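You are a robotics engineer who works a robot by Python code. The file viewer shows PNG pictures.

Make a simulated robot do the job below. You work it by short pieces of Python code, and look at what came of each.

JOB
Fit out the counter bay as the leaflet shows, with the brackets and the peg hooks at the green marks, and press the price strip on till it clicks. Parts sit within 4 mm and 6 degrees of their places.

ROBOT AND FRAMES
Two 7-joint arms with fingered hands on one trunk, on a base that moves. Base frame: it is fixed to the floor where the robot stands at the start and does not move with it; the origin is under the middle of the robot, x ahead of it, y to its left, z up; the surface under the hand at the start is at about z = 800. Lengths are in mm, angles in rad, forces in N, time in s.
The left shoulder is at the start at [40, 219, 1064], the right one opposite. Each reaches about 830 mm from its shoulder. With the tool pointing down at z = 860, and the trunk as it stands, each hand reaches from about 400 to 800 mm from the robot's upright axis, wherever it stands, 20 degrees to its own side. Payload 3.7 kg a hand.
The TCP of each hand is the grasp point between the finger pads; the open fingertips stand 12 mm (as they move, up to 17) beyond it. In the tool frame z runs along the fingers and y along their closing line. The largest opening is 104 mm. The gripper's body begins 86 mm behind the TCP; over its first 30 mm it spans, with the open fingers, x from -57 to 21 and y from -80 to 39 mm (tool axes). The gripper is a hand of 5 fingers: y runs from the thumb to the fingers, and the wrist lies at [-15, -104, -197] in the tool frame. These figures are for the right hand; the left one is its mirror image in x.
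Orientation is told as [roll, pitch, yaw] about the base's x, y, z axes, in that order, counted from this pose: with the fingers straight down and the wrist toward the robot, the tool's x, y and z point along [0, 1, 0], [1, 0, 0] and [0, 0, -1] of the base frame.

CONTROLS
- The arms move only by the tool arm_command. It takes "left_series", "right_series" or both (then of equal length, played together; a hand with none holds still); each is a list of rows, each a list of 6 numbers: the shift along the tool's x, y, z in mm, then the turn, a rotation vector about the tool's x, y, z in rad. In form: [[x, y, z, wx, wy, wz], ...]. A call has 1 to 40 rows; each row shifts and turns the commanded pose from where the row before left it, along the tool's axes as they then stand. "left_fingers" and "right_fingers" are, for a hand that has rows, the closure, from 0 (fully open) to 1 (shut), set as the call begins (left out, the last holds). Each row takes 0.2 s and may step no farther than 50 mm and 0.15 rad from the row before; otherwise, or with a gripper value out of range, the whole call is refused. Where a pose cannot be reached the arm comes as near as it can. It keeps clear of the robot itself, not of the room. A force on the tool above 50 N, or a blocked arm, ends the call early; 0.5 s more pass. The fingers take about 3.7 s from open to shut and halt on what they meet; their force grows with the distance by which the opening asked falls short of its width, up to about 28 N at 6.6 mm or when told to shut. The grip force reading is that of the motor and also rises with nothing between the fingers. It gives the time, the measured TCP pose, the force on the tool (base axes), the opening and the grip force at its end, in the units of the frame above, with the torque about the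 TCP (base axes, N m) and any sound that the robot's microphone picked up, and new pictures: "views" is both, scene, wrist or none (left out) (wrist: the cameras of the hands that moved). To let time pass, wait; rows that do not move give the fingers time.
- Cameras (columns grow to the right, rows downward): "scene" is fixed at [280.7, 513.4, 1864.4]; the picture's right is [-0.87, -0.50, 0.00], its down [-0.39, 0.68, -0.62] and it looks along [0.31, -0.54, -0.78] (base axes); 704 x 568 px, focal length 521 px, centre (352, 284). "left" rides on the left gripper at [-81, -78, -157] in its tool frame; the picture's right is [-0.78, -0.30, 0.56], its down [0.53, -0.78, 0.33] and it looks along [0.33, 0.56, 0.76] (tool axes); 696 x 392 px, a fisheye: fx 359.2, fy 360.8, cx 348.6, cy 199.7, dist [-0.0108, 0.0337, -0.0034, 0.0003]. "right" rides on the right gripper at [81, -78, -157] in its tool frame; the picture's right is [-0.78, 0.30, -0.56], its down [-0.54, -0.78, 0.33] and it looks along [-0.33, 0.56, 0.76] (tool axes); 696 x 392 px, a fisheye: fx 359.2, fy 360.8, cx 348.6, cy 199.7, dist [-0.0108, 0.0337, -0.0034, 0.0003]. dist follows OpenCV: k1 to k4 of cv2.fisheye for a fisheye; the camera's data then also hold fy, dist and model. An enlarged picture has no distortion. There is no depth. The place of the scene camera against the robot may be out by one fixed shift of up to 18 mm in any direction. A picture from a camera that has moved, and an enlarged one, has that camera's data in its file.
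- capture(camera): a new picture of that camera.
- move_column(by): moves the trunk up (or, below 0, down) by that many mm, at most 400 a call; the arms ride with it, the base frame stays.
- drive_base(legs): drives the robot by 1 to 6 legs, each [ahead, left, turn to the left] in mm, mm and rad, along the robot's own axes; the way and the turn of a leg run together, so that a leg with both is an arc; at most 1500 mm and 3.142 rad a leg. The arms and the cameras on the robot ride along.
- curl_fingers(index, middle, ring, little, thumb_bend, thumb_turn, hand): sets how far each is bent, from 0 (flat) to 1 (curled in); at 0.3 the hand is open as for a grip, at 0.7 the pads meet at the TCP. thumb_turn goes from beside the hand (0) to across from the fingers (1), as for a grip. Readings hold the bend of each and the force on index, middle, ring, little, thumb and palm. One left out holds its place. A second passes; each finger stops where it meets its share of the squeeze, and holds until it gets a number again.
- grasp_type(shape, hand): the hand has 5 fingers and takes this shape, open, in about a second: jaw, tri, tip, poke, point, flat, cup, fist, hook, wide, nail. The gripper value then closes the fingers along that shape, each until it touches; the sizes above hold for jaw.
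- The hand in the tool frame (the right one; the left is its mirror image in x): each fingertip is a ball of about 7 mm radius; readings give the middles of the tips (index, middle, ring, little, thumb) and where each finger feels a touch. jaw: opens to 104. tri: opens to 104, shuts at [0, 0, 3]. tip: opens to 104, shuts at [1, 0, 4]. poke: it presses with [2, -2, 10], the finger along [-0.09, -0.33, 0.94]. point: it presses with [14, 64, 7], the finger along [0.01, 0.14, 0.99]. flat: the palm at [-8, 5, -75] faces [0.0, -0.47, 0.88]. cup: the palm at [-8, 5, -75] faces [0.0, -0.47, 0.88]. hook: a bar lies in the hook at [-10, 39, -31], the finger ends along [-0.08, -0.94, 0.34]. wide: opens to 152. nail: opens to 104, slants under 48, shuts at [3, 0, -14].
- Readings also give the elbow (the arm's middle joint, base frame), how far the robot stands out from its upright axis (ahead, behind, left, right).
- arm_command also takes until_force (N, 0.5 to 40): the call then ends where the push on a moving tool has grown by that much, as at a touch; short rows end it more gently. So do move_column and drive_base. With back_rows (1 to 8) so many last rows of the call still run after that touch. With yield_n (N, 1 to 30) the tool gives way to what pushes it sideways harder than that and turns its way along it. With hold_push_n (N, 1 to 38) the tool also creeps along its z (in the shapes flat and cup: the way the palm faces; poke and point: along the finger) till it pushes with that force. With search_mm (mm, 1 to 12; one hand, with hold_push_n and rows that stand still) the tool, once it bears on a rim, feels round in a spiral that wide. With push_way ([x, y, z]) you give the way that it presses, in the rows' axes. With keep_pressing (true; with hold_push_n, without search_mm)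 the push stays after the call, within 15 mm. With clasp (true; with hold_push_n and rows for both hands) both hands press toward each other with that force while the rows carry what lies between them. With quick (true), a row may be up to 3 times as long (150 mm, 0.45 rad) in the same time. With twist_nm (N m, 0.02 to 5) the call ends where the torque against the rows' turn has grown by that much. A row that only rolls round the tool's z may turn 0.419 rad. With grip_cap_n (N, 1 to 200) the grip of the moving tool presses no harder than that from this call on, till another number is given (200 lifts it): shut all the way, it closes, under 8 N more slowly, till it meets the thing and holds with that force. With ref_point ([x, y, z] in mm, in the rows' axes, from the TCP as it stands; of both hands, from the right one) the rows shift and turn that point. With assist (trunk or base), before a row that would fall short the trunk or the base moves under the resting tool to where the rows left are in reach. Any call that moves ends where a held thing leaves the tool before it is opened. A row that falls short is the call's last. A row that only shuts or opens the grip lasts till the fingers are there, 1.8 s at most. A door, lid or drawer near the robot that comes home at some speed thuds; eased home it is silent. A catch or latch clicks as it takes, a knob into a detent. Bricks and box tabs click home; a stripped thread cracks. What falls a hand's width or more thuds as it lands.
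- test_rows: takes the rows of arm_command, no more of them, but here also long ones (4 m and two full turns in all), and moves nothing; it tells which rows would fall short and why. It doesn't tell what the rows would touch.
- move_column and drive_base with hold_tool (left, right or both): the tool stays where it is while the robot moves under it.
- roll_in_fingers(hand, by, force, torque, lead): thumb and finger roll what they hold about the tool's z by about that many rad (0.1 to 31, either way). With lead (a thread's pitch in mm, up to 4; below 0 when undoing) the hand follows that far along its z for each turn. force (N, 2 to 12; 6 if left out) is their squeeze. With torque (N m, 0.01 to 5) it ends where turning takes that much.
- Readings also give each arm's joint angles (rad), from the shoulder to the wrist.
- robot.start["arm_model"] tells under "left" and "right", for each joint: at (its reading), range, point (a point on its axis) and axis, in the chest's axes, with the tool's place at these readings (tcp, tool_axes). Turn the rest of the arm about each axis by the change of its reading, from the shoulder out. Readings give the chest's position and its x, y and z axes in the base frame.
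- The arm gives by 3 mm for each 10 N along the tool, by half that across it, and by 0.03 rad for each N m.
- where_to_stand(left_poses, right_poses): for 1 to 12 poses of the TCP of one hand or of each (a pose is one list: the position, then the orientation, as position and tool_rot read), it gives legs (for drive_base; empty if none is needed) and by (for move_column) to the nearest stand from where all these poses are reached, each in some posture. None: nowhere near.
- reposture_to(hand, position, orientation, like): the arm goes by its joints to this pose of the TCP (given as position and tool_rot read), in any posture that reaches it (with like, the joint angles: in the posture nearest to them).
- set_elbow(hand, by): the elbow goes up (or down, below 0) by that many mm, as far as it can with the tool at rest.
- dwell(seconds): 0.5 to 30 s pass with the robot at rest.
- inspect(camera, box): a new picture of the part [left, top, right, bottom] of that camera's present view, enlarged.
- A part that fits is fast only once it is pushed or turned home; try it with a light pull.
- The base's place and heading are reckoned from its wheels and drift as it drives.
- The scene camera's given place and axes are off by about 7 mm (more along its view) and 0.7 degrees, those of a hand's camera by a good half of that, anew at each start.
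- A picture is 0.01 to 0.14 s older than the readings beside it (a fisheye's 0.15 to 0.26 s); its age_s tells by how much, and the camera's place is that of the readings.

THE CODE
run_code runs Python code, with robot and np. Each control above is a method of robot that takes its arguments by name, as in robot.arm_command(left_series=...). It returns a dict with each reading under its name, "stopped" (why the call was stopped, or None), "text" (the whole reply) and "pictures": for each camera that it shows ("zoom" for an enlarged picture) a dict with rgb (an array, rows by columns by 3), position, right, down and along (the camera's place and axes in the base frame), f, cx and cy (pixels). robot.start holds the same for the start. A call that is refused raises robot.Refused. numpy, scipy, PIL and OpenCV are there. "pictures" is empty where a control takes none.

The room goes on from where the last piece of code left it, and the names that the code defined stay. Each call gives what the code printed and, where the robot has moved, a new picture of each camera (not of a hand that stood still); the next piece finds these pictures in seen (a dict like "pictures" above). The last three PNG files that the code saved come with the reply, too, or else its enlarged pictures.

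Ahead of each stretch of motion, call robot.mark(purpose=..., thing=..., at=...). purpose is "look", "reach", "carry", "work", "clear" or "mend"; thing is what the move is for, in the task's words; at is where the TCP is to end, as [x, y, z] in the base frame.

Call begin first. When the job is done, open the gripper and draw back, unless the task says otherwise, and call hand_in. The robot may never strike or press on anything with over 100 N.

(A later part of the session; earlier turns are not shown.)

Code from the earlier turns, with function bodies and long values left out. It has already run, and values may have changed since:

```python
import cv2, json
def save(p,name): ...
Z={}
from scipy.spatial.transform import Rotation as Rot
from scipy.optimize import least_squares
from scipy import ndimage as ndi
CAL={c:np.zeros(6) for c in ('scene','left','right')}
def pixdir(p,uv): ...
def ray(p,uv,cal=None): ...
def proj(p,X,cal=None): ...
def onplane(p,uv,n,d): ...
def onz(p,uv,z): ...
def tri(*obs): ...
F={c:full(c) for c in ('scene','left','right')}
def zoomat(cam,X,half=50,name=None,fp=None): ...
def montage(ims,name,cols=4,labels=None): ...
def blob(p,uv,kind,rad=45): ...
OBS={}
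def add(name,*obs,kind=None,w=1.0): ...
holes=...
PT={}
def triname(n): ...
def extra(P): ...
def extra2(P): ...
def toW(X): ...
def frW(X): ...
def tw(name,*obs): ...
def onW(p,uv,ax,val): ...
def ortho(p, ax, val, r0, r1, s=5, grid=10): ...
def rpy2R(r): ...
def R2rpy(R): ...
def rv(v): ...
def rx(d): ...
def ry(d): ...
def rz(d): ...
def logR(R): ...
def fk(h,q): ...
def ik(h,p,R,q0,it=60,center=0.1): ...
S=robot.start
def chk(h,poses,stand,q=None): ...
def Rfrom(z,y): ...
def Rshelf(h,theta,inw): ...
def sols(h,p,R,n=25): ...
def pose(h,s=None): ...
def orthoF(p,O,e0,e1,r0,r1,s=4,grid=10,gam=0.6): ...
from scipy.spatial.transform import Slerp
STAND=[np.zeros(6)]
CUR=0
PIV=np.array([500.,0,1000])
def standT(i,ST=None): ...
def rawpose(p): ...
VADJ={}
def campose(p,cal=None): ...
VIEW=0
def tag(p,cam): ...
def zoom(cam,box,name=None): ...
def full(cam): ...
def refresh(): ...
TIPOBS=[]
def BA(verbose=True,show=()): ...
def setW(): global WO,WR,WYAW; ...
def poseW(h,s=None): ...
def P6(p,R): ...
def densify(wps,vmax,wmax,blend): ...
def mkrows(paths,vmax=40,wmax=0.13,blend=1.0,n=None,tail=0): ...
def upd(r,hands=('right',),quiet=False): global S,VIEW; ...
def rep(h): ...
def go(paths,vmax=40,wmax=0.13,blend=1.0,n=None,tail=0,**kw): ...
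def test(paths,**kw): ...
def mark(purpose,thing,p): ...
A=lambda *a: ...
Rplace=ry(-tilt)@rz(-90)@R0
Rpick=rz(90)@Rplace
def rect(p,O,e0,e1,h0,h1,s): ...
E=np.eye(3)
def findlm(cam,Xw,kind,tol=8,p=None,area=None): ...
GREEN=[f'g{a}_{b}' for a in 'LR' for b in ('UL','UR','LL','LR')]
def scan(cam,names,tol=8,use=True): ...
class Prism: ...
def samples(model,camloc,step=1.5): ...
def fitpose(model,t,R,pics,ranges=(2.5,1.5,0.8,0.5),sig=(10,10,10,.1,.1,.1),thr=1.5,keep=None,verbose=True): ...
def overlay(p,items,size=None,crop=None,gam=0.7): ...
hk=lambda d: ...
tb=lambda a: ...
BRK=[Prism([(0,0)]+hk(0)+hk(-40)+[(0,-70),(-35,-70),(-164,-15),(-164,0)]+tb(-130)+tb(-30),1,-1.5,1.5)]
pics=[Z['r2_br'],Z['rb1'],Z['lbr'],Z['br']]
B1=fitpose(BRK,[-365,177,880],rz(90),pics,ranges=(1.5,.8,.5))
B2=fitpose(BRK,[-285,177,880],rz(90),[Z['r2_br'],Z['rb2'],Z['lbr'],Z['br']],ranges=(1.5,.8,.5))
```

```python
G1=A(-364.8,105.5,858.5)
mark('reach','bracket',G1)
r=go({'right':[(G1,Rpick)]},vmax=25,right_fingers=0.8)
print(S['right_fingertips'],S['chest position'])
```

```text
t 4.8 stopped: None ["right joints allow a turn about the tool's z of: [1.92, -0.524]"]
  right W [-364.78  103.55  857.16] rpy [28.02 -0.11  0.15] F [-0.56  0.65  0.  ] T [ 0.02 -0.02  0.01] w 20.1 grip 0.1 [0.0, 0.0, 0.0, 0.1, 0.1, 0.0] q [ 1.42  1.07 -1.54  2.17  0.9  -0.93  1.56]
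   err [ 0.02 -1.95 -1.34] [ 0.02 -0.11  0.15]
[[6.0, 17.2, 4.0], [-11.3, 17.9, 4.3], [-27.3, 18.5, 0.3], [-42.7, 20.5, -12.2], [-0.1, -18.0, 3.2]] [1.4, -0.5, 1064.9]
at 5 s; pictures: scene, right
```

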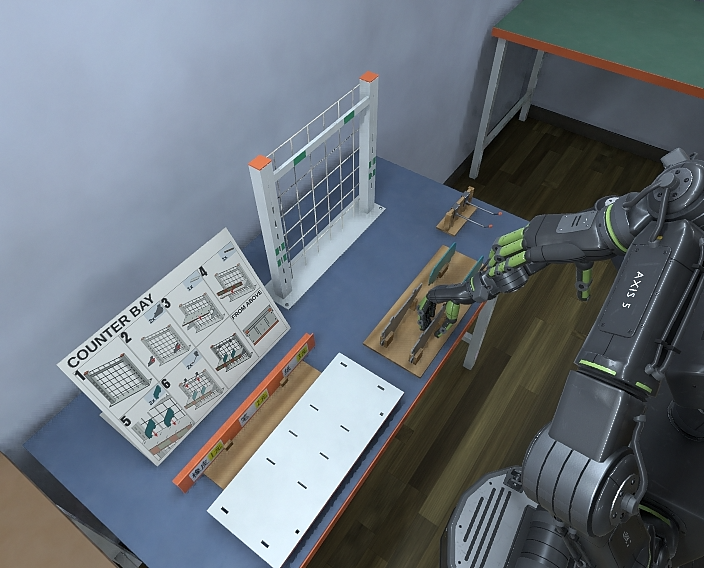

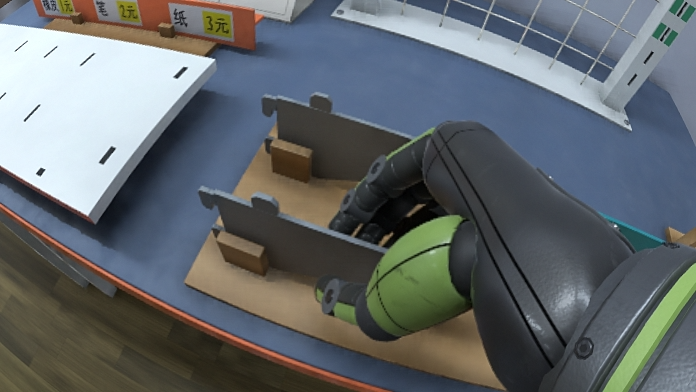

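```python
C2T={}
for h in ('left','right'):
    c,Rc=rawpose(robot.start['pictures'][h]);p,R=pose(h,robot.start);C2T[h]=((p-c)@Rc,Rc.T@R)
def live(h):
    c,Rc=rawpose(F[h]);return c+Rc@C2T[h][0],Rc@C2T[h][1]
print('before',live('right')[0]);refresh()
print(live('right')[0],pose('right')[0])
print(robot.capture(camera='right').keys())
scan('right',['gR_UL','gR_LR','gR_LL','hRB','hRF','pR','d3B','d3F','d1B'])
```

```text
before [ 471.64 -144.63  918.55]
[ 473.65 -139.52  857.71] [ 473.3 -140.   857.7]
dict_keys(['stopped', 'text', 'taken', 'pictures'])
right gR_UL [ 0.   -0.26 -2.61] 235 [10.66 22.04]
right gR_LR [ 0.   -0.28 -2.73] 235 [10.7  21.99]
right gR_LL [ 0.   -0.31 -2.73] 235 [10.67 22.  ]
right hRB [-2.15 -2.36  0.  ] 92 [16.46  5.57]
right hRF [-1.17 -2.34  0.  ] 96 [16.44  5.81]
right pR [-0.84 -2.92  0.  ] 48 [6.81 6.98]
right d3B [-2.08 -3.42  0.  ] 86 [21.52  3.98]
right d3F [-1.24 -3.42  0.  ] 86 [21.6   3.99]
right d1B [-2.02 -4.75  0.  ] 86 [21.48  3.99]
at 5 s; pictures: 113_zoom.png, 114_zoom.png, 115_zoom.png
```

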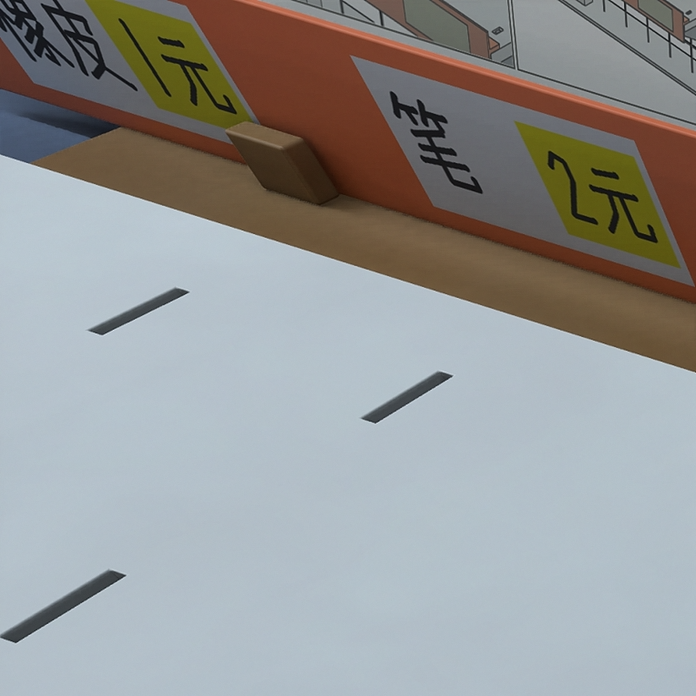

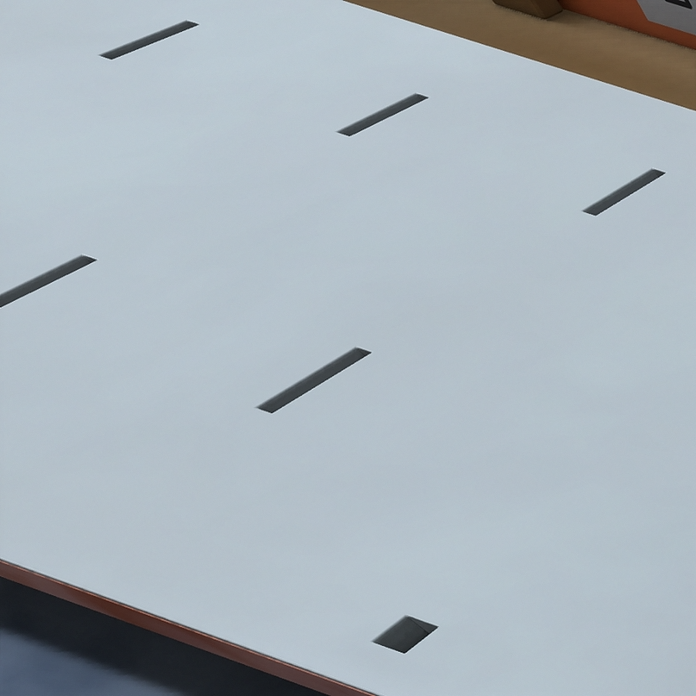

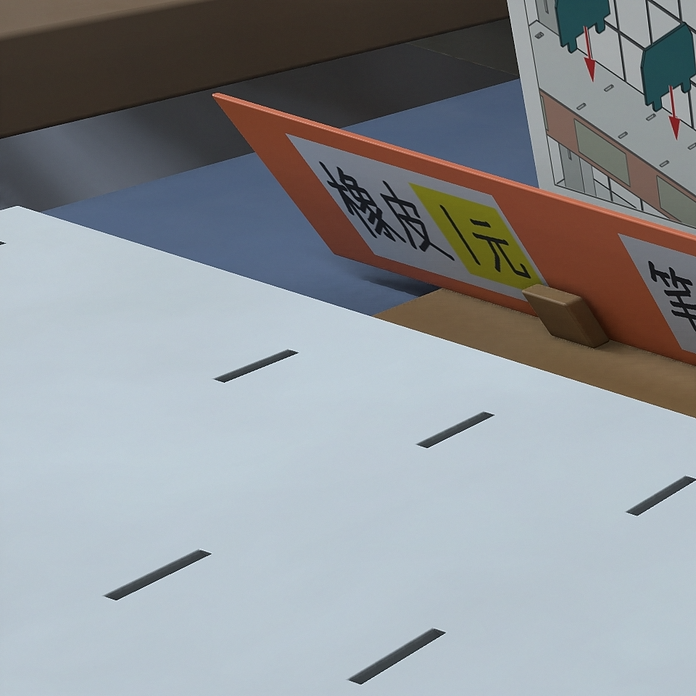

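```python
VS=np.array([.6,.6,.6,.0015,.0015,.0015])
def BA(verbose=True,show=()):
    names=[n for n in OBS if len({(p['cam'],p.get('view',0)) for p,_,_ in OBS[n]})>=2];cams=['scene','left','right']
    rows=[(i,p,uv,w) for i,n in enumerate(names) for p,uv,w in OBS[n]]
    views=sorted({(p['cam'],p.get('view',0)) for _,p,_,_ in rows if p['cam']!='scene'})
    I=np.array([r[0] for r in rows]);C=np.array([cams.index(r[1]['cam']) for r in rows]);rp=[rawpose(r[1]) for r in rows]
    c0=np.array([r[0] for r in rp]);Rr=np.array([r[1] for r in rp]);D=np.array([pixdir(r[1],r[2]) for r in rows]);Wt=np.array([r[3]*min(r[1]['f'],2000) for r in rows])
    K=np.array([0 if r[1]['cam']=='scene' else r[1].get('stand',0) for r in rows]);V=np.array([0 if r[1]['cam']=='scene' else 1+views.index((r[1]['cam'],r[1].get('view',0))) for r in rows])
    ns=len(STAND)-1;nv=len(views)
    x0=np.concatenate([CAL[c] for c in cams]+STAND[1:]+[VADJ.get(v,np.zeros(6)) for v in views]+[PT[n] if n in PT else triname(n)[0] for n in names])
    o1=18;o2=o1+6*ns;o3=o2+6*nv
    def res(x):
        cal=x[:18].reshape(3,6);st=np.vstack([np.zeros(6),x[o1:o2].reshape(-1,6)]);va=np.vstack([np.zeros(6),x[o2:o3].reshape(-1,6)]);P=x[o3:].reshape(-1,3)
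        M=lambda a:Rot.from_rotvec(a[:,3:]).as_matrix();Mc=M(cal)
        q=np.einsum('nij,ni->nj',M(st)[K],P[I]-PIV-st[K,:3])+PIV
        q=np.einsum('nij,ni->nj',Rr,q-c0)-cal[C,:3]
        q=np.einsum('nij,ni->nj',Mc[C],q)-va[V,:3]
        q=np.einsum('nij,ni->nj',M(va)[V],q);q/=np.linalg.norm(q,axis=1)[:,None]
        e=((q-D)*Wt[:,None]/1.2).ravel();e=e/(1+e*e/4)**0.25
        r=[e,cal[0,:3]/10,cal[0,3:]/0.008,cal[1:,:3].ravel()/2.5,cal[1:,3:].ravel()/0.005,(st[1:]/[15,15,.3,.0005,.0005,.03]).ravel(),(va[1:]/VS).ravel(),extra2(dict(zip(names,P)))]
        for h,X,d in TIPOBS:
            i=cams.index(h);t=(X-cal[i,:3])@Mc[i];r.append((t-d*np.linalg.norm(t))/0.8)
        return np.concatenate(r)
    s=least_squares(res,x0,x_scale='jac',max_nfev=25);x=s.x
    for i,c in enumerate(cams): CAL[c]=x[6*i:6*i+6]
    for i in range(ns): STAND[i+1]=x[o1+6*i:o1+6*i+6]
    for i,v in enumerate(views): VADJ[v]=x[o2+6*i:o2+6*i+6]
    PT.update(dict(zip(names,x[o3:].reshape(-1,3))));setW()
    if verbose:
        for c in cams: print(c,CAL[c][:3],np.degrees(CAL[c][3:]))
        print('stand',STAND[CUR][:3],np.degrees(STAND[CUR][3:]))
        for v in sorted(views,key=lambda v:v[1])[-4:]: print(v,VADJ[v][:3],np.degrees(VADJ[v][3:]))
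        print('W',WO,np.degrees(WYAW),'cost',round(s.cost,1))
        for n in names:
            e=triname(n)[1]
            if e.max()>0.7 or n in show: print(n,toW(PT[n]),e)
BA(show=('hRB','hRF'))
def toolcam(h):
    c,Rc=campose(F[h]);Rc=Rc@rv(CAL[h][3:]).T;c=c-Rc@CAL[h][:3]
    return toW(c+Rc@C2T[h][0]),WR.T@Rc@C2T[h][1]
p,R=toolcam('right');print(p,np.degrees(R2rpy(R)));rep('right')
c=robot.capture(camera='right');print(c['text'],c['taken'],c['pictures']['right']['age_s'],C2T['right'][0],C2T['left'][0])
z=zoomat('right',frW([-365,145,855]),75)
B1=fitpose(BRK,*B1,[z,Z['r2_br'],Z['rb1'],Z['lbr'],Z['br']],ranges=(1.5,.8,.5))
montage([overlay(z,[(BRK,*B1)])],'a.png',1)
```

```text
scene [ -8.95   2.4  -12.58] [-0.04 -0.57  0.23]
left [-0.79 -4.07  2.23] [0.23 0.04 0.05]
right [-0.08  4.4   0.89] [-0.08 -0.2   0.03]
stand [0. 0. 0.] [0. 0. 0.]
('left', 0) [-0.33  0.16  0.13] [-0.01 -0.02  0.  ]
('right', 0) [ 0.1  -0.19  0.24] [-0.    0.05 -0.02]
('right', 1) [0.43 0.78 0.66] [-0.05 -0.07  0.01]
('right', 2) [-0.15 -0.4  -0.88] [0.05 0.03 0.  ]
W [ 826.86 -276.44   -0.02] -5.179384879385206 cost 15.4
hRB [-250.29  289.96  845.68] [0.02 0.06 0.02 0.04 0.02]
hRF [-350.26  289.89  845.62] [0.03 0.09 0.1  0.03 0.02]
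[-364.17  104.63  858.73] [27.95 -0.04  0.  ]
  right W [-364.43  103.96  857.72] rpy [28.02 -0.11  0.08] F [-0.56  0.65  0.  ] T [ 0.02 -0.02  0.01] w 20.1 grip 0.1 [0.0, 0.0, 0.0, 0.1, 0.1, 0.0] q [ 1.42  1.07 -1.54  2.17  0.9  -0.93  1.56]
taken  0.172 [ -3.24  35.02 189.71] [  1.27  34.2  190.22]
fit t [-364.92  177.58  880.21] rpy [-0.09  0.03 89.9 ] moved [-0.16  0.26  0.76] [ 0.07  0.12 -0.08] [('right', 188, 3.72), ('right', 203, 0.27), ('right', 348, 0.4), ('left', 340, 0.37), ('scene', 374, 0.28)]
at 5 s; pictures: a.png
```

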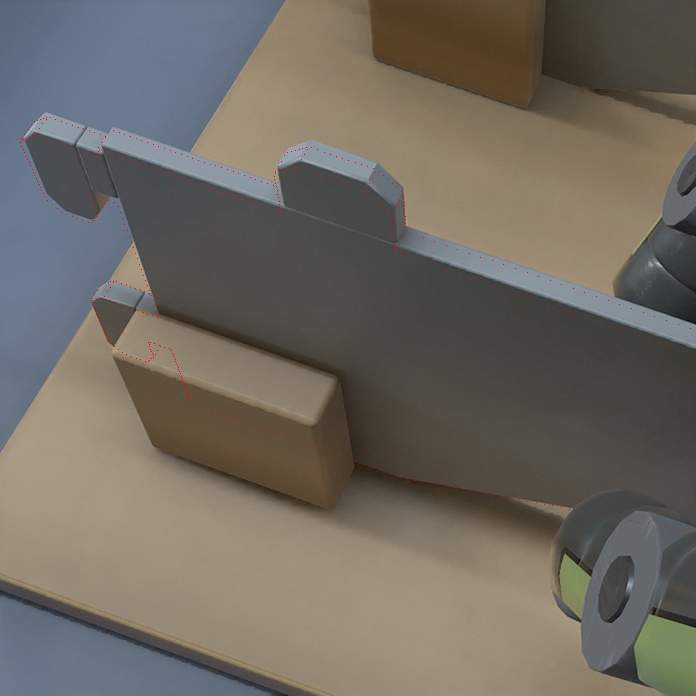

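```python
C2T['right']=(A(-2.25,34.6,190),C2T['right'][1]);C2T['left']=(A(2.25,34.6,190),C2T['left'][1])
mark('reach','bracket',G1)
r=upd(robot.arm_command(right_series=[[0]*6],right_fingers=1.0))
print(S['right_fingertips']);print(r['text'])
```

```text
t 6.4 stopped: None ["right joints allow a turn about the tool's z of: [1.92, -0.524]"]
  right W [-364.02  103.8   857.52] rpy [28.07 -0.29  0.25] F [1.64 0.75 0.1 ] T [ 0.01 -0.07  0.15] w 0.1 grip 27.9 [16.0, 5.1, 3.2, 2.5, 25.5, 0.0] q [ 1.42  1.07 -1.54  2.17  0.9  -0.92  1.55]
[[6.3, 4.0, 4.3], [-11.5, 5.3, 3.4], [-27.0, 4.6, -0.4], [-43.7, 3.2, -11.9], [1.8, -6.2, 2.8]]
time_s: 6.4
left_position: [295.8, 9.6, 1315.4]
left_tool_rot: [0.002, 0.003, 0.0]
left_wrist_force: [0.4, -0.2, -0.4]
left_mean force: [-0.17, 0.0, 0.24]
left_torque: [0.01, 0.03, 0.02]
left_width: 103.6
left_finger_force: 0.0
left_shape: jaw
left_bend: [0.3, 0.3, 0.3, 0.3, 0.3, 0.97]
left_finger forces: [0.0, 0.1, 0.0, 0.0, 0.0, 0.1]
left_fingertips: [[-6.4, 58.2, 2.9], [11.2, 58.6, 3.7], [28.4, 60.3, -0.1], [42.7, 57.1, -19.6], [0.0, -58.8, 1.8]]
left_joint angles: [2.655, 0.209, -1.306, 1.293, 1.922, -2.009, 1.222]
left_elbow: [182.4, 266.5, 1346.0]
right_position: [473.7, -140.2, 857.5]
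right_tool_rot: [0.49, -0.005, -0.086]
right_wrist_force: [1.7, 0.6, 0.1]
right_mean force: [0.49, -0.08, 0.11]
right_torque: [0.0, -0.07, 0.15]
right_width: 0.1
right_finger_force: 27.9
right_shape: jaw
right_bend: [0.7, 0.71, 0.71, 0.71, 0.7, 1.0]
right_finger forces: [16.0, 5.1, 3.2, 2.5, 25.5, 0.0]
right_fingertips: [[6.3, 4.0, 4.3], [-11.5, 5.3, 3.4], [-27.0, 4.6, -0.4], [-43.7, 3.2, -11.9], [1.8, -6.2, 2.8]]
right_touch: [[7.1, 0.0, 4.8], [-11.0, -0.1, 3.3], [-27.3, -0.7, -0.5], [-42.7, -1.2, -10.3], [-0.3, -2.7, 1.6]]
right_joint angles: [1.424, 1.07, -1.543, 2.168, 0.899, -0.923, 1.553]
right_elbow: [206.8, -489.0, 1041.6]
right joints allow a turn about the tool's z of: [1.92, -0.524]
trunk travel left (down, up): [-301.0, 170.0]
robot x, y, heading: [1.6, 0.6, -0.005]
stands out: [518.0, 398.0, 337.0, 553.0]
chest position: [1.7, -0.7, 1064.9]
chest axes: [[1.0, 0.0, -0.0011], [0.0, 1.0, 0.0014], [0.0011, -0.0014, 1.0]]
at 6 s; pictures: scene, right
```

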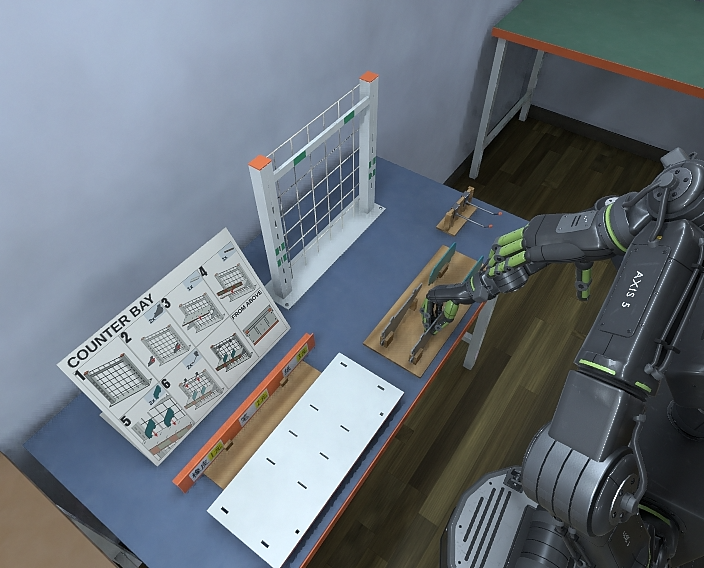

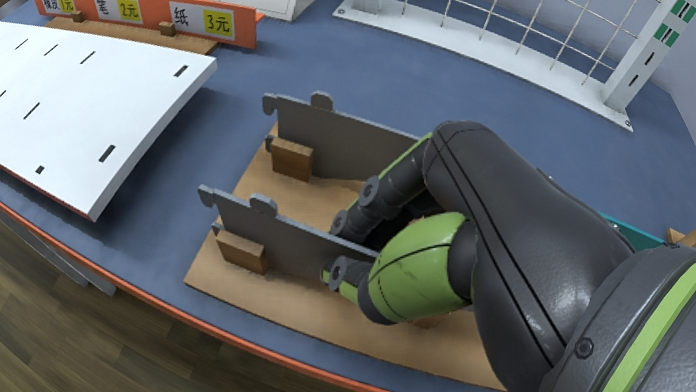

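```python
mark('carry','bracket',A(-73,190,975))
p,R=poseW('right')
r=go({'right':[(p+A(0,0,60),R)]},vmax=22)
refresh();print(S['right_fingertips'])
scan('right',['gR_UL','gR_UR','gR_LR','gR_LL','hRB','hRF','pR','d3B','d3F','d1B','hLB'])
BA(verbose=False)
def objpics(t,R,c=(-40,0,-25),cams=('right','scene','left'),size=60):
    X=frW(t+R@np.array(c,float));out=[]
    for cam in cams:
        d=np.linalg.norm(campose(F[cam])[0]-X);z=zoomat(cam,X,max(47,F[cam]['f']*size/d))
        if z is not None: out.append(z)
    return out
pics=objpics(B1[0]+A(0,0,60),B1[1])
Bh=fitpose(BRK,B1[0]+A(0,0,60),B1[1],pics,ranges=(6,4,2.5,1.5,.8,.5))
montage([overlay(p,[(BRK,*Bh)]) for p in pics],'a.png',2)
```

```text
t 7.8 stopped: None ["right joints allow a turn about the tool's z of: [1.92, -0.698]"]
  right W [-363.75  103.12  916.82] rpy [27.9  -0.06  0.02] F [-0.19 -0.12 -1.8 ] T [ 0.01 -0.01  0.03] w 0.1 grip 27.8 [16.8, 5.3, 1.7, 0.4, 24.2, 0.1] q [ 1.58  1.07 -1.5   2.17  1.1  -1.02  1.49]
   err [ 0.26 -0.68 -0.7 ] [-0.17  0.23 -0.23]
[[6.9, 4.9, 3.8], [-12.7, 3.9, 2.9], [-26.8, 1.7, 0.9], [-42.5, 1.1, -13.1], [1.8, -6.2, 2.8]]
right gR_UL [ 0.    0.42 -0.62] 235 [10.64 22.08]
right gR_UR [ 0.    0.42 -0.72] 235 [10.66 22.05]
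right gR_LR [ 0.    0.42 -0.67] 236 [10.66 22.15]
right gR_LL [ 0.    0.42 -0.67] 236 [10.66 22.15]
right hRB [0.62 0.5  0.  ] 97 [16.64  5.81]
right hRF [0.5  0.49 0.  ] 98 [16.77  5.81]
right pR [0.42 0.83 0.  ] 50 [6.97 7.14]
right d3B [0.81 1.02 0.  ] 90 [21.8   4.11]
right d3F [0.61 1.16 0.  ] 91 [21.88  4.15]
right d1B [0.8  1.68 0.  ] 90 [21.74  4.13]
right hLB [0.9 2.3 0. ] 100 [16.64  5.98]
fit t [-364.32  179.23  934.54] rpy [ 1.91  2.46 90.25] moved [ 0.6   1.65 -5.68] [-2.44  1.99  0.31] [('right', 115, 1.3), ('scene', 245, 1.07), ('left', 157, 0.88)]
at 8 s; pictures: scene, right, a.png
```

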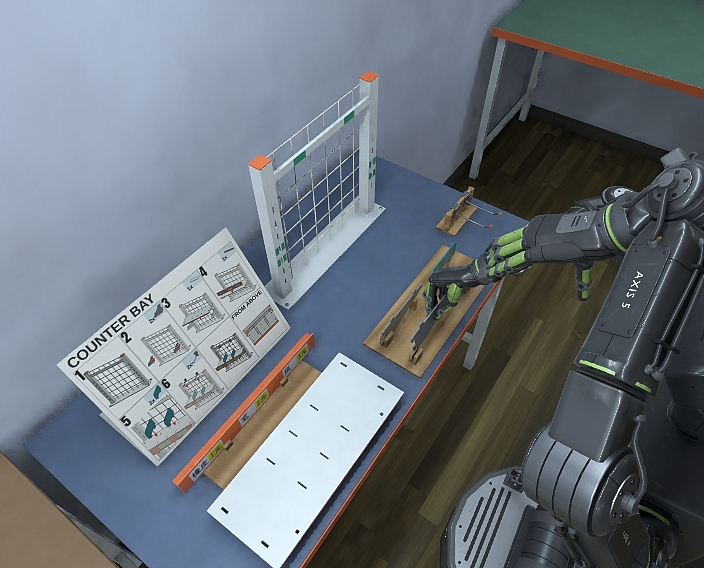

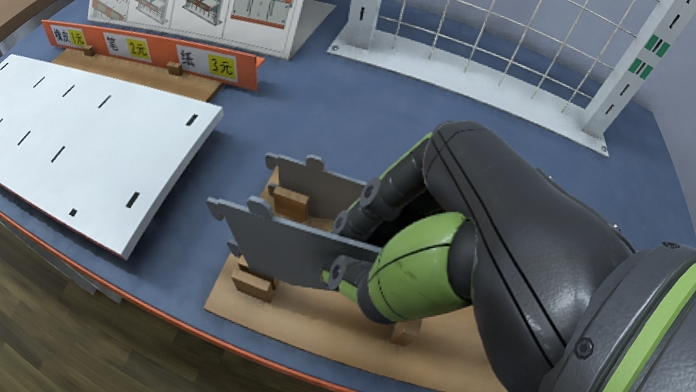

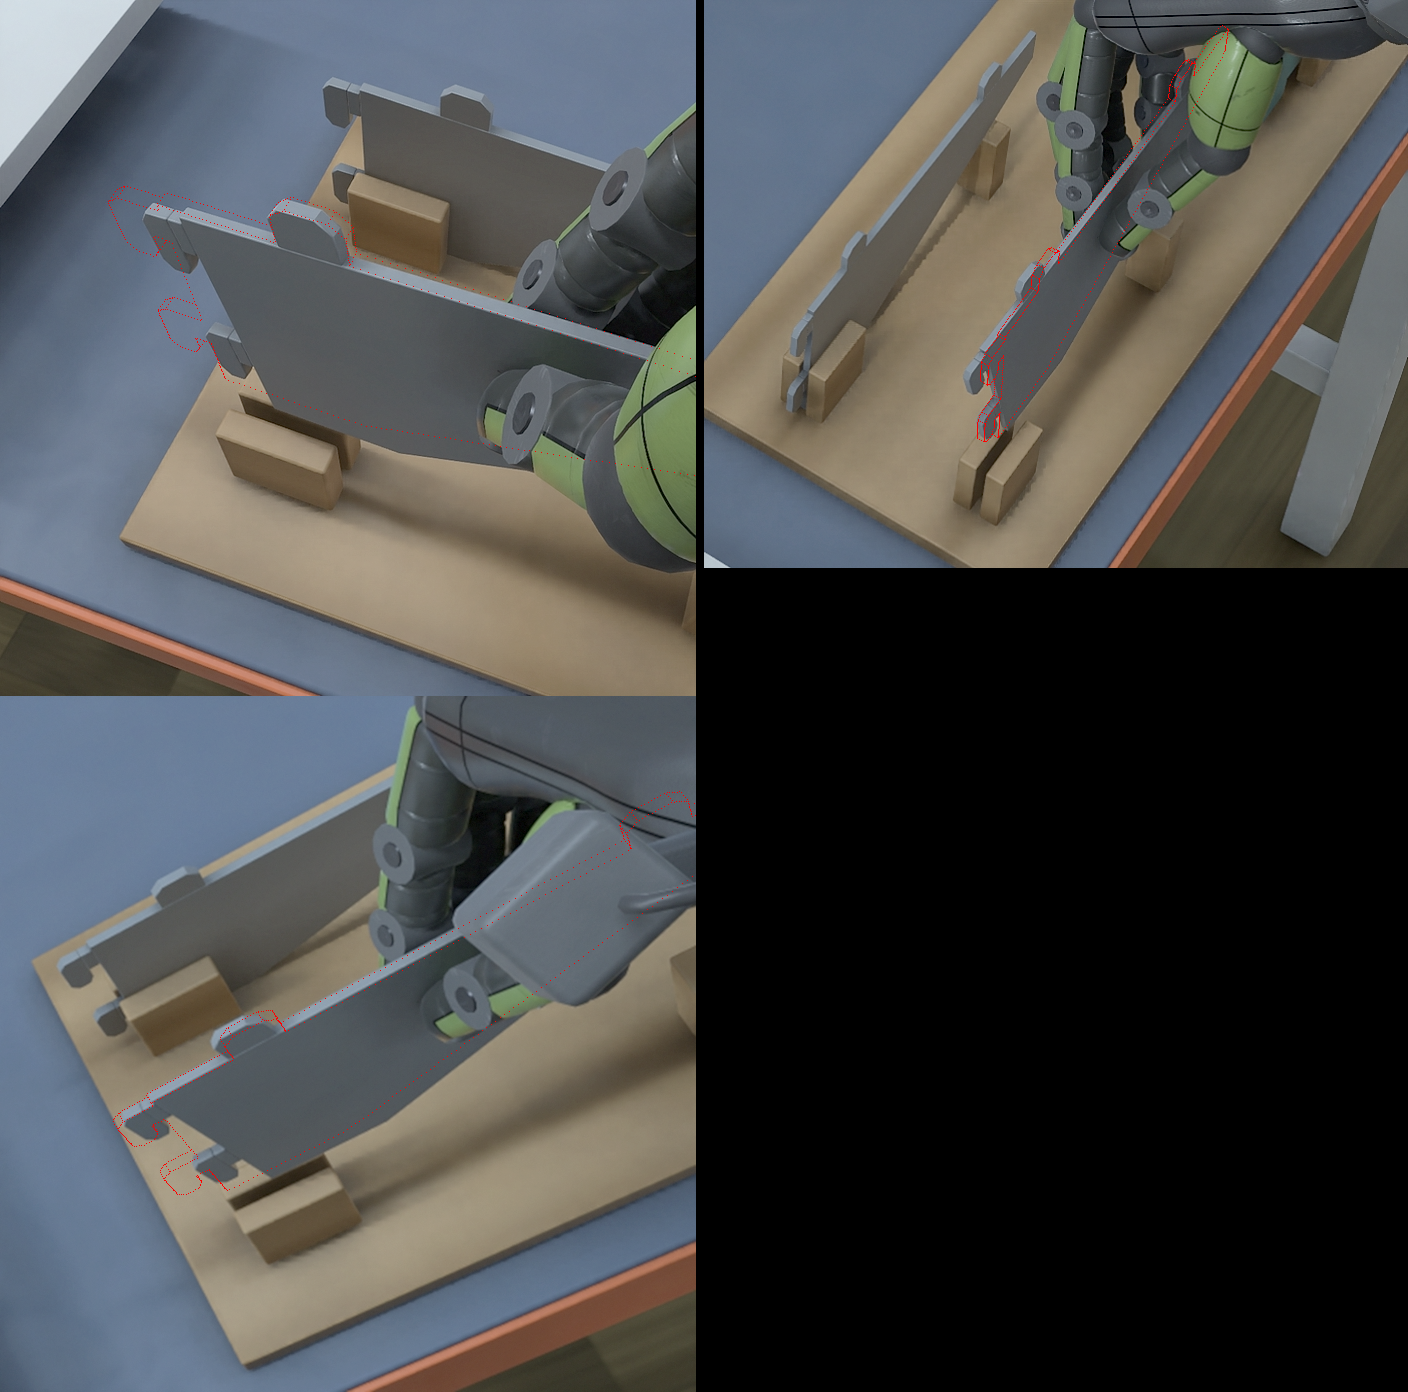

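```python
def ptfit(t,R,obs,sig=(50,50,50,1,1,1)):
    def res(x):
        return np.concatenate([proj(p,frW(t+x[:3]+rv(x[3:])@R@np.array(X,float)))-np.array(uv) for p,X,uv in obs]+[x/np.array(sig)])
    s=least_squares(res,np.zeros(6),loss='soft_l1',f_scale=2);print('pt res',s.fun[:-6].round(1))
    return t+s.x[:3],rv(s.x[3:])@R
a,b,c=pics
Bh=ptfit(*Bh,[(a,(0,1.5,0),(181,218)),(a,(9,1.5,-19.8),(172,268)),(a,(9,1.5,-59.8),(227,375)),(a,(-35,1.5,-70),(398,452)),(a,(-37,1.5,0),(349,267)),(b,(0,1.5,0),(284,350)),(c,(0,1.5,0),(150,402)),(c,(-35,1.5,-70),(392,423)),(c,(9,1.5,-59.8),(222,484))])
Bh=fitpose(BRK,*Bh,pics,ranges=(1.5,1,.8,.5),keep=lambda i,X:X[:,0]>(-85,-115,-70)[i])
def inhand(h,t,R):
    p,Rt=toolcam(h);return (t-p)@Rt,Rt.T@R
IH=inhand('right',*Bh);print(IH)
def toolfor(t,R,IH): Rt=R@IH[1].T;return np.array(t,float)-Rt@IH[0],Rt
p,R=toolfor([0,190,994.2],E,IH);print(p,np.degrees(R2rpy(R)),np.degrees(R2rpy(Rplace)),'cam',p+R@[81,-78,-157])
for st in ([-720,340,1064],[-720,380,1064],[-700,360,1064]):
    chk('right',[('pre',p-A(100,0,0),R),('place L',p,R),('pick far',A(-285,105,858),Rpick),('place R',p-A(0,380,0),R)],A(*st))
montage([overlay(p,[(BRK,*Bh)]) for p in pics],'a.png',2)
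```

```text
pt res [-1.  -2.4  2.4  0.1  1.6 -1.6  1.1  0.1  0.  -0.6  1.1 -0.9  1.2  6.  -7.2  6.5  1.4  7.3]
fit t [-358.6   180.77  921.  ] rpy [ 4.75 13.21 85.62] moved [ 0.57  0.96 -2.11] [-1.33 -0.03 -0.62] [('right', 228, 0.49), ('scene', 296, 0.49), ('left', 121, 1.48)]
(array([69.9 ,  3.81, 32.75]), array([[ 0.75,  0.12,  0.65],
       [ 0.07, -0.99,  0.1 ],
       [ 0.66, -0.03, -0.75]]))
[-74.28 186.17 973.17] [ 40.7   -5.75 -85.73] [ 28.   0. -90.] cam [-122.2   277.67 1136.34]
pre        [ 1.84  0.42 -1.77  1.86  0.96 -2.01  2.97] err 0.0 0.000 margin 0.00 elbow [-393.   11. 1141.] wrist [-323.  293. 1102.]
place L    [ 1.67  0.32 -1.59  1.41  0.69 -1.88  2.63] err 0.0 0.000 margin 0.13 elbow [-374.   42. 1094.] wrist [-223.  293. 1102.]
pick far   [ 1.39  1.42 -1.53  2.18  1.25 -0.71  1.04] err 0.0 0.000 margin 0.33 elbow [-614. -188. 1054.] wrist [-389.   -1. 1025.]
place R    [ 1.43  1.04 -1.22  1.33  0.56 -1.29  2.01] err 0.0 0.000 margin 0.71 elbow [-506. -142. 1047.] wrist [-223.  -87. 1102.]
pre        [ 1.8   0.55 -1.72  1.92  0.88 -2.01  2.89] err 0.1 0.001 margin 0.00 elbow [-407.   13. 1126.] wrist [-323.  293. 1102.]
place L    [ 1.63  0.43 -1.54  1.48  0.63 -1.86  2.58] err 0.0 0.000 margin 0.14 elbow [-384.   49. 1084.] wrist [-223.  293. 1102.]
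pick far   [ 1.35  1.5  -1.48  2.11  1.42 -0.68  0.82] err 0.0 0.000 margin 0.40 elbow [-639. -153. 1058.] wrist [-389.   -1. 1025.]
place R    [ 1.42  1.06 -1.2   1.22  0.59 -1.2   1.93] err 0.0 0.000 margin 0.81 elbow [-510. -105. 1047.] wrist [-223.  -87. 1102.]
pre        [ 1.87  0.49 -1.79  1.97  0.98 -2.01  3.  ] err 2.2 0.015 margin 0.00 elbow [-384.   10. 1147.] wrist [-323.  293. 1102.]
place L    [ 1.69  0.41 -1.62  1.55  0.72 -1.9   2.68] err 0.0 0.000 margin 0.10 elbow [-363.   36. 1099.] wrist [-223.  293. 1102.]
pick far   [ 1.39  1.52 -1.54  2.22  1.31 -0.68  0.95] err 0.0 0.000 margin 0.30 elbow [-624. -173. 1060.] wrist [-389.   -1. 1025.]
place R    [ 1.43  1.13 -1.24  1.38  0.59 -1.27  2.01] err 0.0 0.000 margin 0.74 elbow [-507. -136. 1050.] wrist [-223.  -87. 1102.]
at 8 s; pictures: a.png
```

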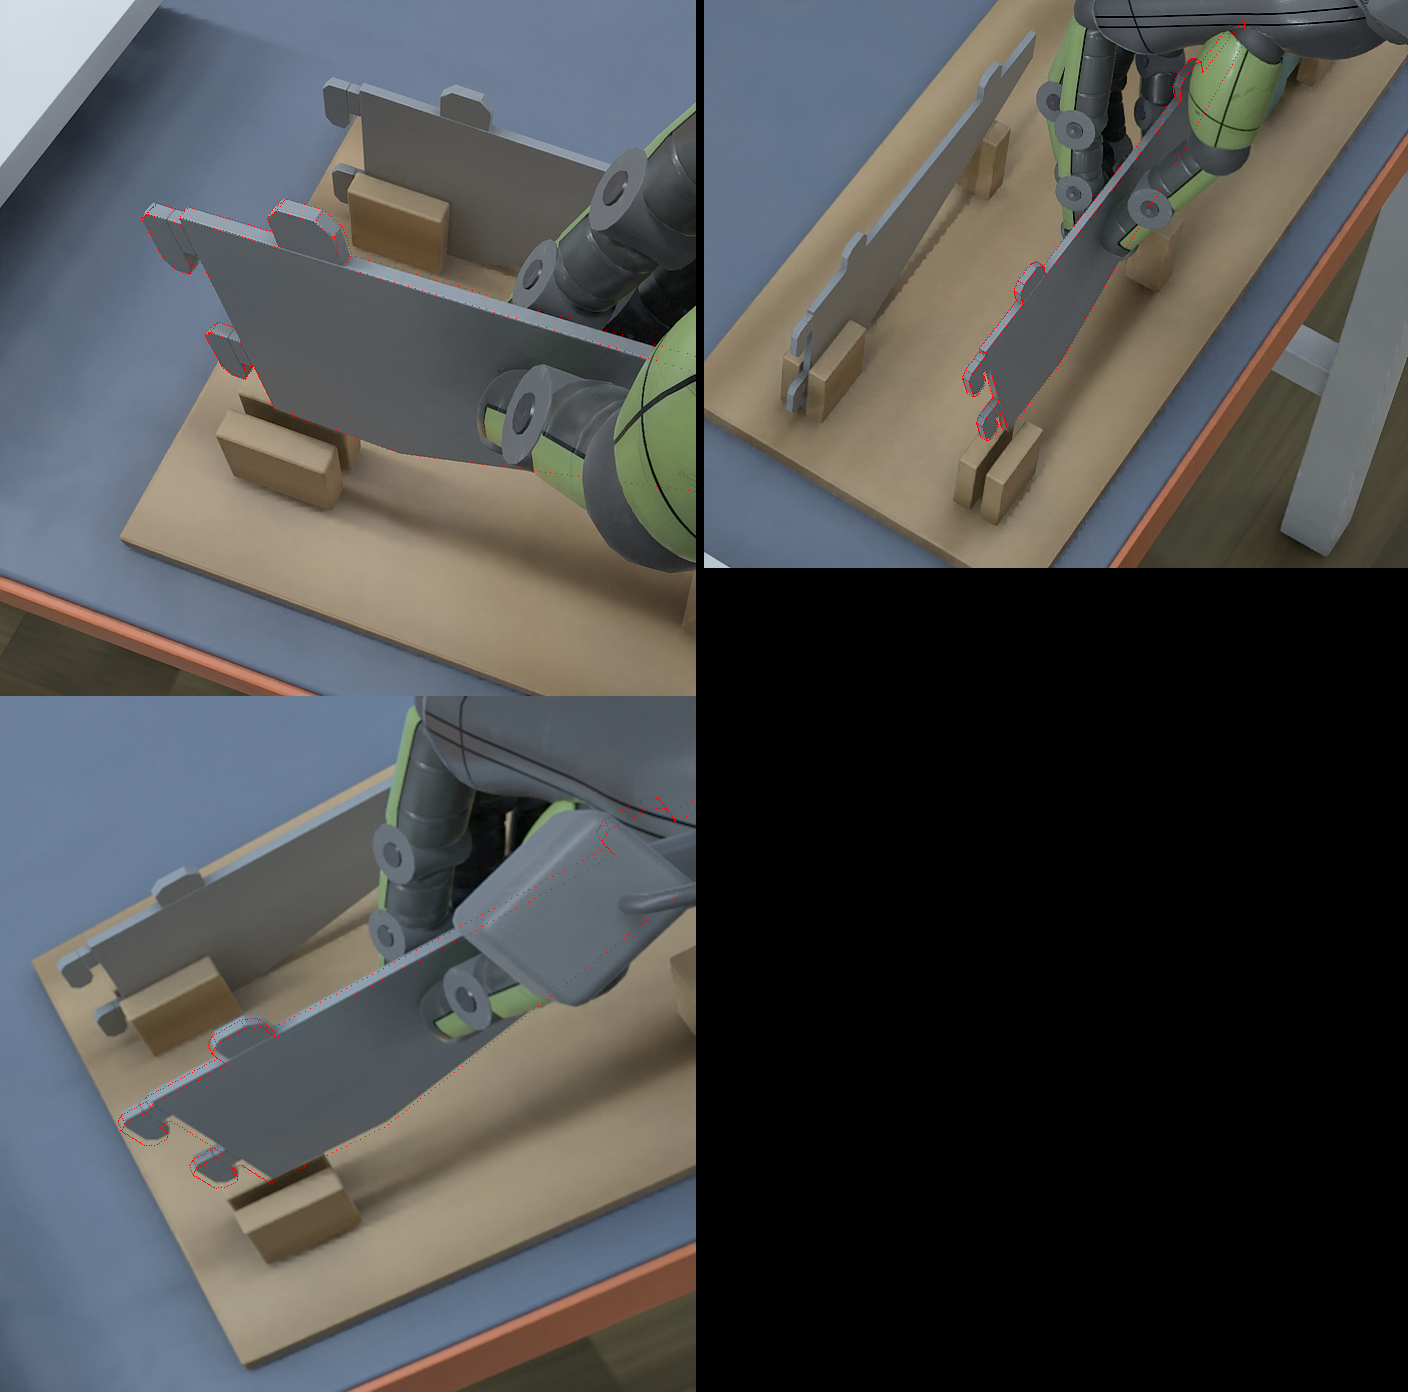

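```python
def scan(cam,names,tol=8,use=True,verbose=False):
    got=[]
    for n in names:
        g=n[0]=='g';f=findlm(cam,toW(PT[n]),'green' if g else 'dark',tol,area=(232 if n[1] in 'LR' else 716) if g else {'h':98,'p':50,'d':88}[n[0]])
        if f is None: continue
        if verbose: print(cam,n,f[2]-toW(PT[n]),round(f[3]),f[4])
        got.append((n,f[0],f[1]))
        if use: OBS[n].append((f[0],f[1],2.0))
    return got
def register(cam,names,tol=8,keepobs=False,extraobs=(),sig=None):
    key=(cam,VIEW);got=scan(cam,names,tol,use=keepobs);obs=[(PT[n],p,uv) for n,p,uv in got]+list(extraobs)
    def res(x):
        VADJ[key]=x
        return np.concatenate([(proj(p,X)-uv)/0.5 for X,p,uv in obs]+[x/(VS if sig is None else sig)])
    s=least_squares(res,VADJ.get(key,np.zeros(6)).copy(),x_scale=VS,loss='soft_l1',f_scale=2);VADJ[key]=s.x
    print('reg',cam,[n for n,_,_ in got],s.x[:3],np.degrees(s.x[3:]),'max res px',abs(s.fun[:-6]).max().round(2)/2 if obs else None)
register('left',GREEN+list(holes),keepobs=True)
Bh=fitpose(BRK,*Bh,pics,ranges=(1.5,1,.8,.5),keep=lambda i,X:X[:,0]>(-85,-115,-70)[i])
IH=inhand('right',*Bh);print(IH)
fitpose(BRK,*Bh,pics[:1],ranges=(.8,.5),keep=lambda i,X:X[:,0]>-85)
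pre=toolfor([-23,-190,994.2],E,IH);ins=toolfor([0,-190,994.2],E,IH);dn=toolfor([0,-190,984],E,IH)
p,R=poseW('right')
mid=(A(-300,-20,985),Slerp([0,1],Rot.from_matrix([R,pre[1]]))(0.45).as_matrix())
path=[mid,(pre[0]+A(-45,10,5),pre[1]),pre]
test({'right':path+[ins,dn]},blend=0)
def standW(): 
    Rs,ts=standT(CUR);return toW(Rs@np.array(S['chest position'])+ts),WR.T@Rs@np.array(S['chest axes']).T
def chk2(h,poses,st=None,q=None):
    c,Rc=st or standW();q=np.array(S[h+'_joint angles']) if q is None else q
    for p,R in poses:
        q,ep,er,mg,P=ik(h,(np.array(p,float)-c)@Rc,Rc.T@R,q)
        print(np.array(p).round(),q,'err %.1f %.3f margin %.2f'%(ep,er,mg),'elbow',(Rc@P[3]+c).round(),'wrist',(Rc@P[5]+c).round())
    return q
chk2('right',path+[ins,dn]);save(pics[0],'a.png')
```

```text
reg left ['gL_UL', 'gL_UR', 'gL_LL', 'gL_LR', 'hRB', 'hRF', 'pR', 'd3B', 'd3F', 'd2B', 'd2F', 'd1B', 'd1F', 'hLB'] [-0.46  1.56 -0.99] [-0.04  0.   -0.06] max res px 0.49
fit t [-358.63  180.69  920.84] rpy [ 4.74 13.19 85.58] moved [-0.03 -0.09 -0.16] [ 0.03 -0.02 -0.04] [('right', 228, 0.37), ('scene', 295, 0.69), ('left', 217, 1.33)]
(array([69.75,  3.78, 32.85]), array([[ 0.75,  0.12,  0.65],
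       [ 0.07, -0.99,  0.1 ],
       [ 0.66, -0.03, -0.75]]))
fit t [-358.04  181.3   919.72] rpy [ 4.85 13.33 85.41] moved [ 0.59  0.62 -1.11] [-0.13  0.12 -0.2 ] [('right', 229, 0.25)]
every row is in reach
right fingertips at the last pose, as now bent (base frame): [[743.0, -467.0, 965.0], [729.0, -467.0, 954.0], [715.0, -466.0, 947.0], [695.0, -464.0, 946.0], [739.0, -456.0, 962.0]]
[-300.  -20.  985.] [ 1.6   1.16 -1.35  2.13  0.89 -1.39  1.9 ] err 0.0 0.000 margin 0.38 elbow [-621. -282. 1073.] wrist [-466.  -40. 1134.]
[-142. -184.  978.] [ 1.46  0.83 -1.24  1.34  0.46 -1.54  2.17] err 0.0 0.000 margin 0.46 elbow [-543. -213. 1045.] wrist [-291.  -77. 1107.]
[ -97. -194.  973.] [ 1.42  0.68 -1.1   1.04  0.35 -1.42  2.04] err 0.0 0.000 margin 0.59 elbow [-517. -175. 1034.] wrist [-246.  -87. 1102.]
[ -74. -194.  973.] [ 1.41  0.57 -0.99  0.85  0.26 -1.34  1.96] err 0.0 0.000 margin 0.66 elbow [-502. -145. 1032.] wrist [-223.  -87. 1102.]
[ -74. -194.  963.] [ 1.36  0.55 -0.88  0.86  0.18 -1.34  1.93] err 0.0 0.000 margin 0.66 elbow [-502. -140. 1018.] wrist [-223.  -87. 1092.]
at 8 s; pictures: scene, a.png
```

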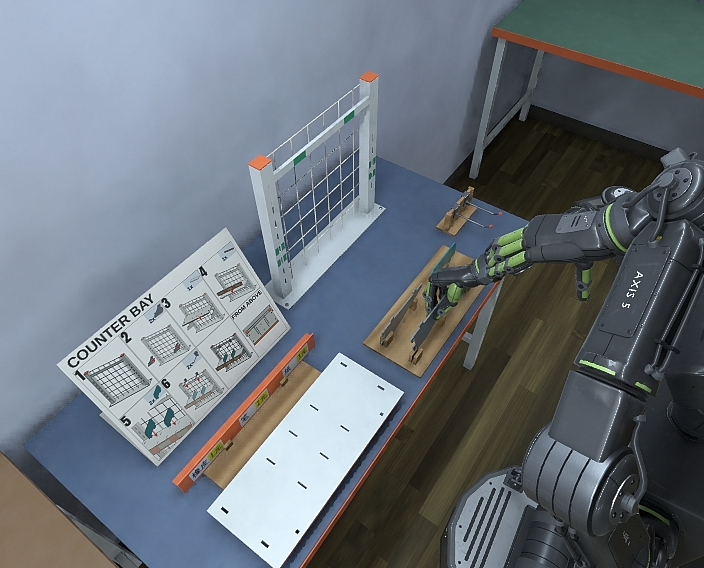

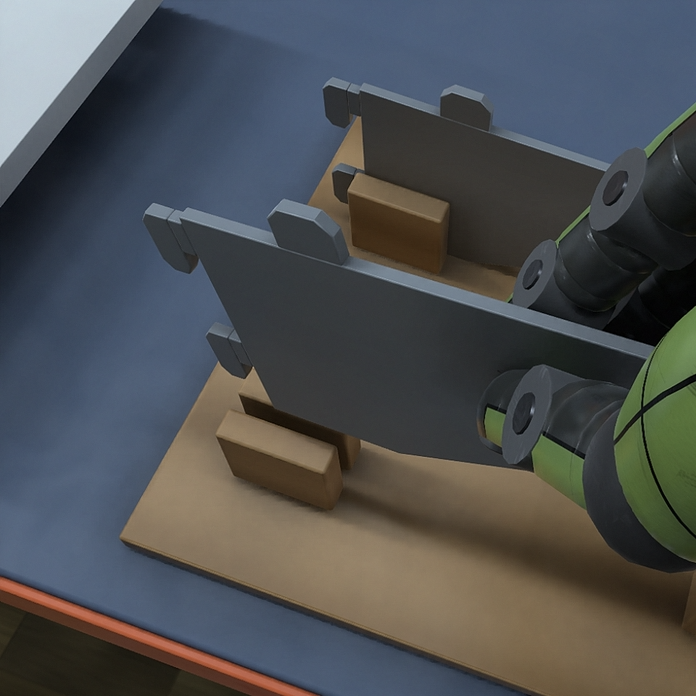

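```python
BA()
B2=fitpose(BRK,*B2,[Z['r2_br'],Z['rb2'],Z['lbr'],Z['br']],ranges=(1.5,.8,.5))
for p in pics: fitpose(BRK,*B2,[p],ranges=(1.5,.8,.5),sig=(.5,.5,.5,1e-4,1e-4,1e-4))
Bh=fitpose(BRK,*Bh,pics[1:],ranges=(2,1.5,1,.8,.5),keep=lambda i,X:X[:,0]>(-115,-70)[i])
for p in pics: fitpose(BRK,*Bh,[p],ranges=(2,1.5,.8,.5),sig=(.5,.5,.5,1e-4,1e-4,1e-4),keep=lambda i,X:X[:,0]>-75)
print([p['age_s'] for p in pics])
```

```text
scene [ -9.93   1.75 -11.92] [-0.06 -0.54  0.22]
left [-0.84 -4.12  2.25] [0.2  0.05 0.04]
right [0.02 4.29 1.43] [-0.09 -0.19  0.03]
stand [0. 0. 0.] [0. 0. 0.]
('right', 1) [0.61 0.66 0.71] [-0.05 -0.09  0.03]
('right', 2) [ 0.02 -0.51 -0.85] [0.05 0.01 0.02]
('left', 4) [-0.22  0.58 -0.48] [-0.05 -0.   -0.03]
('right', 4) [-0.17  0.28 -0.17] [ 0.01  0.08 -0.04]
W [ 827.39 -276.67   -0.54] -5.18453543193054 cost 19.9
fit t [-284.92  177.76  879.83] rpy [-0.15  0.04 89.93] moved [-0.17  0.32  0.4 ] [ 0.01  0.06 -0.03] [('right', 194, 0.32), ('right', 345, 0.26), ('left', 339, 0.24), ('scene', 382, 0.26)]
fit t [-284.82  177.66  879.88] rpy [-0.15  0.04 89.93] moved [ 0.1  -0.09  0.05] [-0.  0.  0.] [('right', 206, 0.26)]
fit t [-284.91  177.71  879.84] rpy [-0.15  0.04 89.93] moved [ 0.01 -0.05  0.01] [-0.  0.  0.] [('scene', 380, 0.25)]
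fit t [-284.86  177.66  879.81] rpy [-0.15  0.04 89.93] moved [ 0.06 -0.1  -0.03] [-0. -0.  0.] [('left', 237, 0.25)]
fit t [-358.66  180.45  920.12] rpy [ 4.71 13.18 85.87] moved [-0.03 -0.24 -0.72] [ 0.   -0.02  0.3 ] [('scene', 291, 0.75), ('left', 217, 0.48)]
fit t [-358.47  181.    920.52] rpy [ 4.71 13.18 85.87] moved [0.19 0.55 0.4 ] [ 0.  0. -0.] [('right', 219, 0.64)]
fit t [-358.27  180.03  920.49] rpy [ 4.71 13.18 85.87] moved [ 0.39 -0.42  0.37] [ 0. -0. -0.] [('scene', 260, 0.27)]
fit t [-358.73  180.46  920.03] rpy [ 4.71 13.18 85.87] moved [-0.07  0.01 -0.08] [ 0. -0. -0.] [('left', 222, 0.28)]
[0.177, 0.04, 0.21]
at 8 s; pictures: none, as the robot has not moved
```

```python
import time
Bh=fitpose(BRK,*Bh,pics[:1],ranges=(1.5,.8,.5),keep=lambda i,X:X[:,0]>-85);IH=inhand('right',*Bh)
pre=toolfor([-20,-190,994.2],E,IH)
mark('carry','bracket',toolfor([0,-190,984],E,IH)[0])
r=go({'right':[mid,(pre[0]+A(-45,10,5),pre[1]),pre]},vmax=35,wmax=0.12,tail=2)
refresh();print(S['right_fingertips'])
def held(h,IH):
    p,R=toolcam(h);return p+R@IH[0],R@IH[1]
register('right',GREEN+list(holes),keepobs=True)
register('left',GREEN+list(holes),keepobs=True)
Bh=held('right',IH);pics=objpics(*Bh,c=(-20,0,-25))
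montage([overlay(p,[(BRK,*Bh)]) for p in pics],'a.png',2)
```

```text
fit t [-358.03  181.31  919.94] rpy [ 4.87 13.31 85.41] moved [ 0.63  0.86 -0.18] [-0.12  0.17 -0.5 ] [('right', 230, 0.23)]
t 11.5 stopped: None ["right joints allow a turn about the tool's z of: [0.698, -2.618]"]
  right W [ -93.07 -191.43  974.44] rpy [ 40.28  -5.84 -85.34] F [ 0.14 -0.49 -1.6 ] T [ 0.02  0.05 -0.01] w 0.1 grip 28.2 [18.2, 5.5, 1.3, 1.2, 25.7, 0.1] q [ 1.62  0.71 -1.49  1.03  0.6  -1.35  2.16]
   err [ 2.07  1.65 -0.05] [0.05 0.49 0.12]
[[5.8, 5.6, 4.9], [-9.5, 3.9, 4.3], [-26.8, 1.7, 0.9], [-42.5, 1.1, -13.1], [0.4, -5.7, 1.8]]
reg right ['gR_UL', 'gR_LL'] [ 3.1  -1.18 -0.05] [-0.02  0.08  0.04] max res px 0.49
reg left ['gL_UL', 'gL_UR', 'gL_LL', 'gL_LR', 'hRB', 'hRF', 'pR', 'd3B', 'd3F', 'd2B', 'd2F', 'd1B', 'd1F', 'hLB'] [-0.58  0.68  0.48] [-0.04 -0.   -0.04] max res px 0.355
at 12 s; pictures: scene, right, a.png
```

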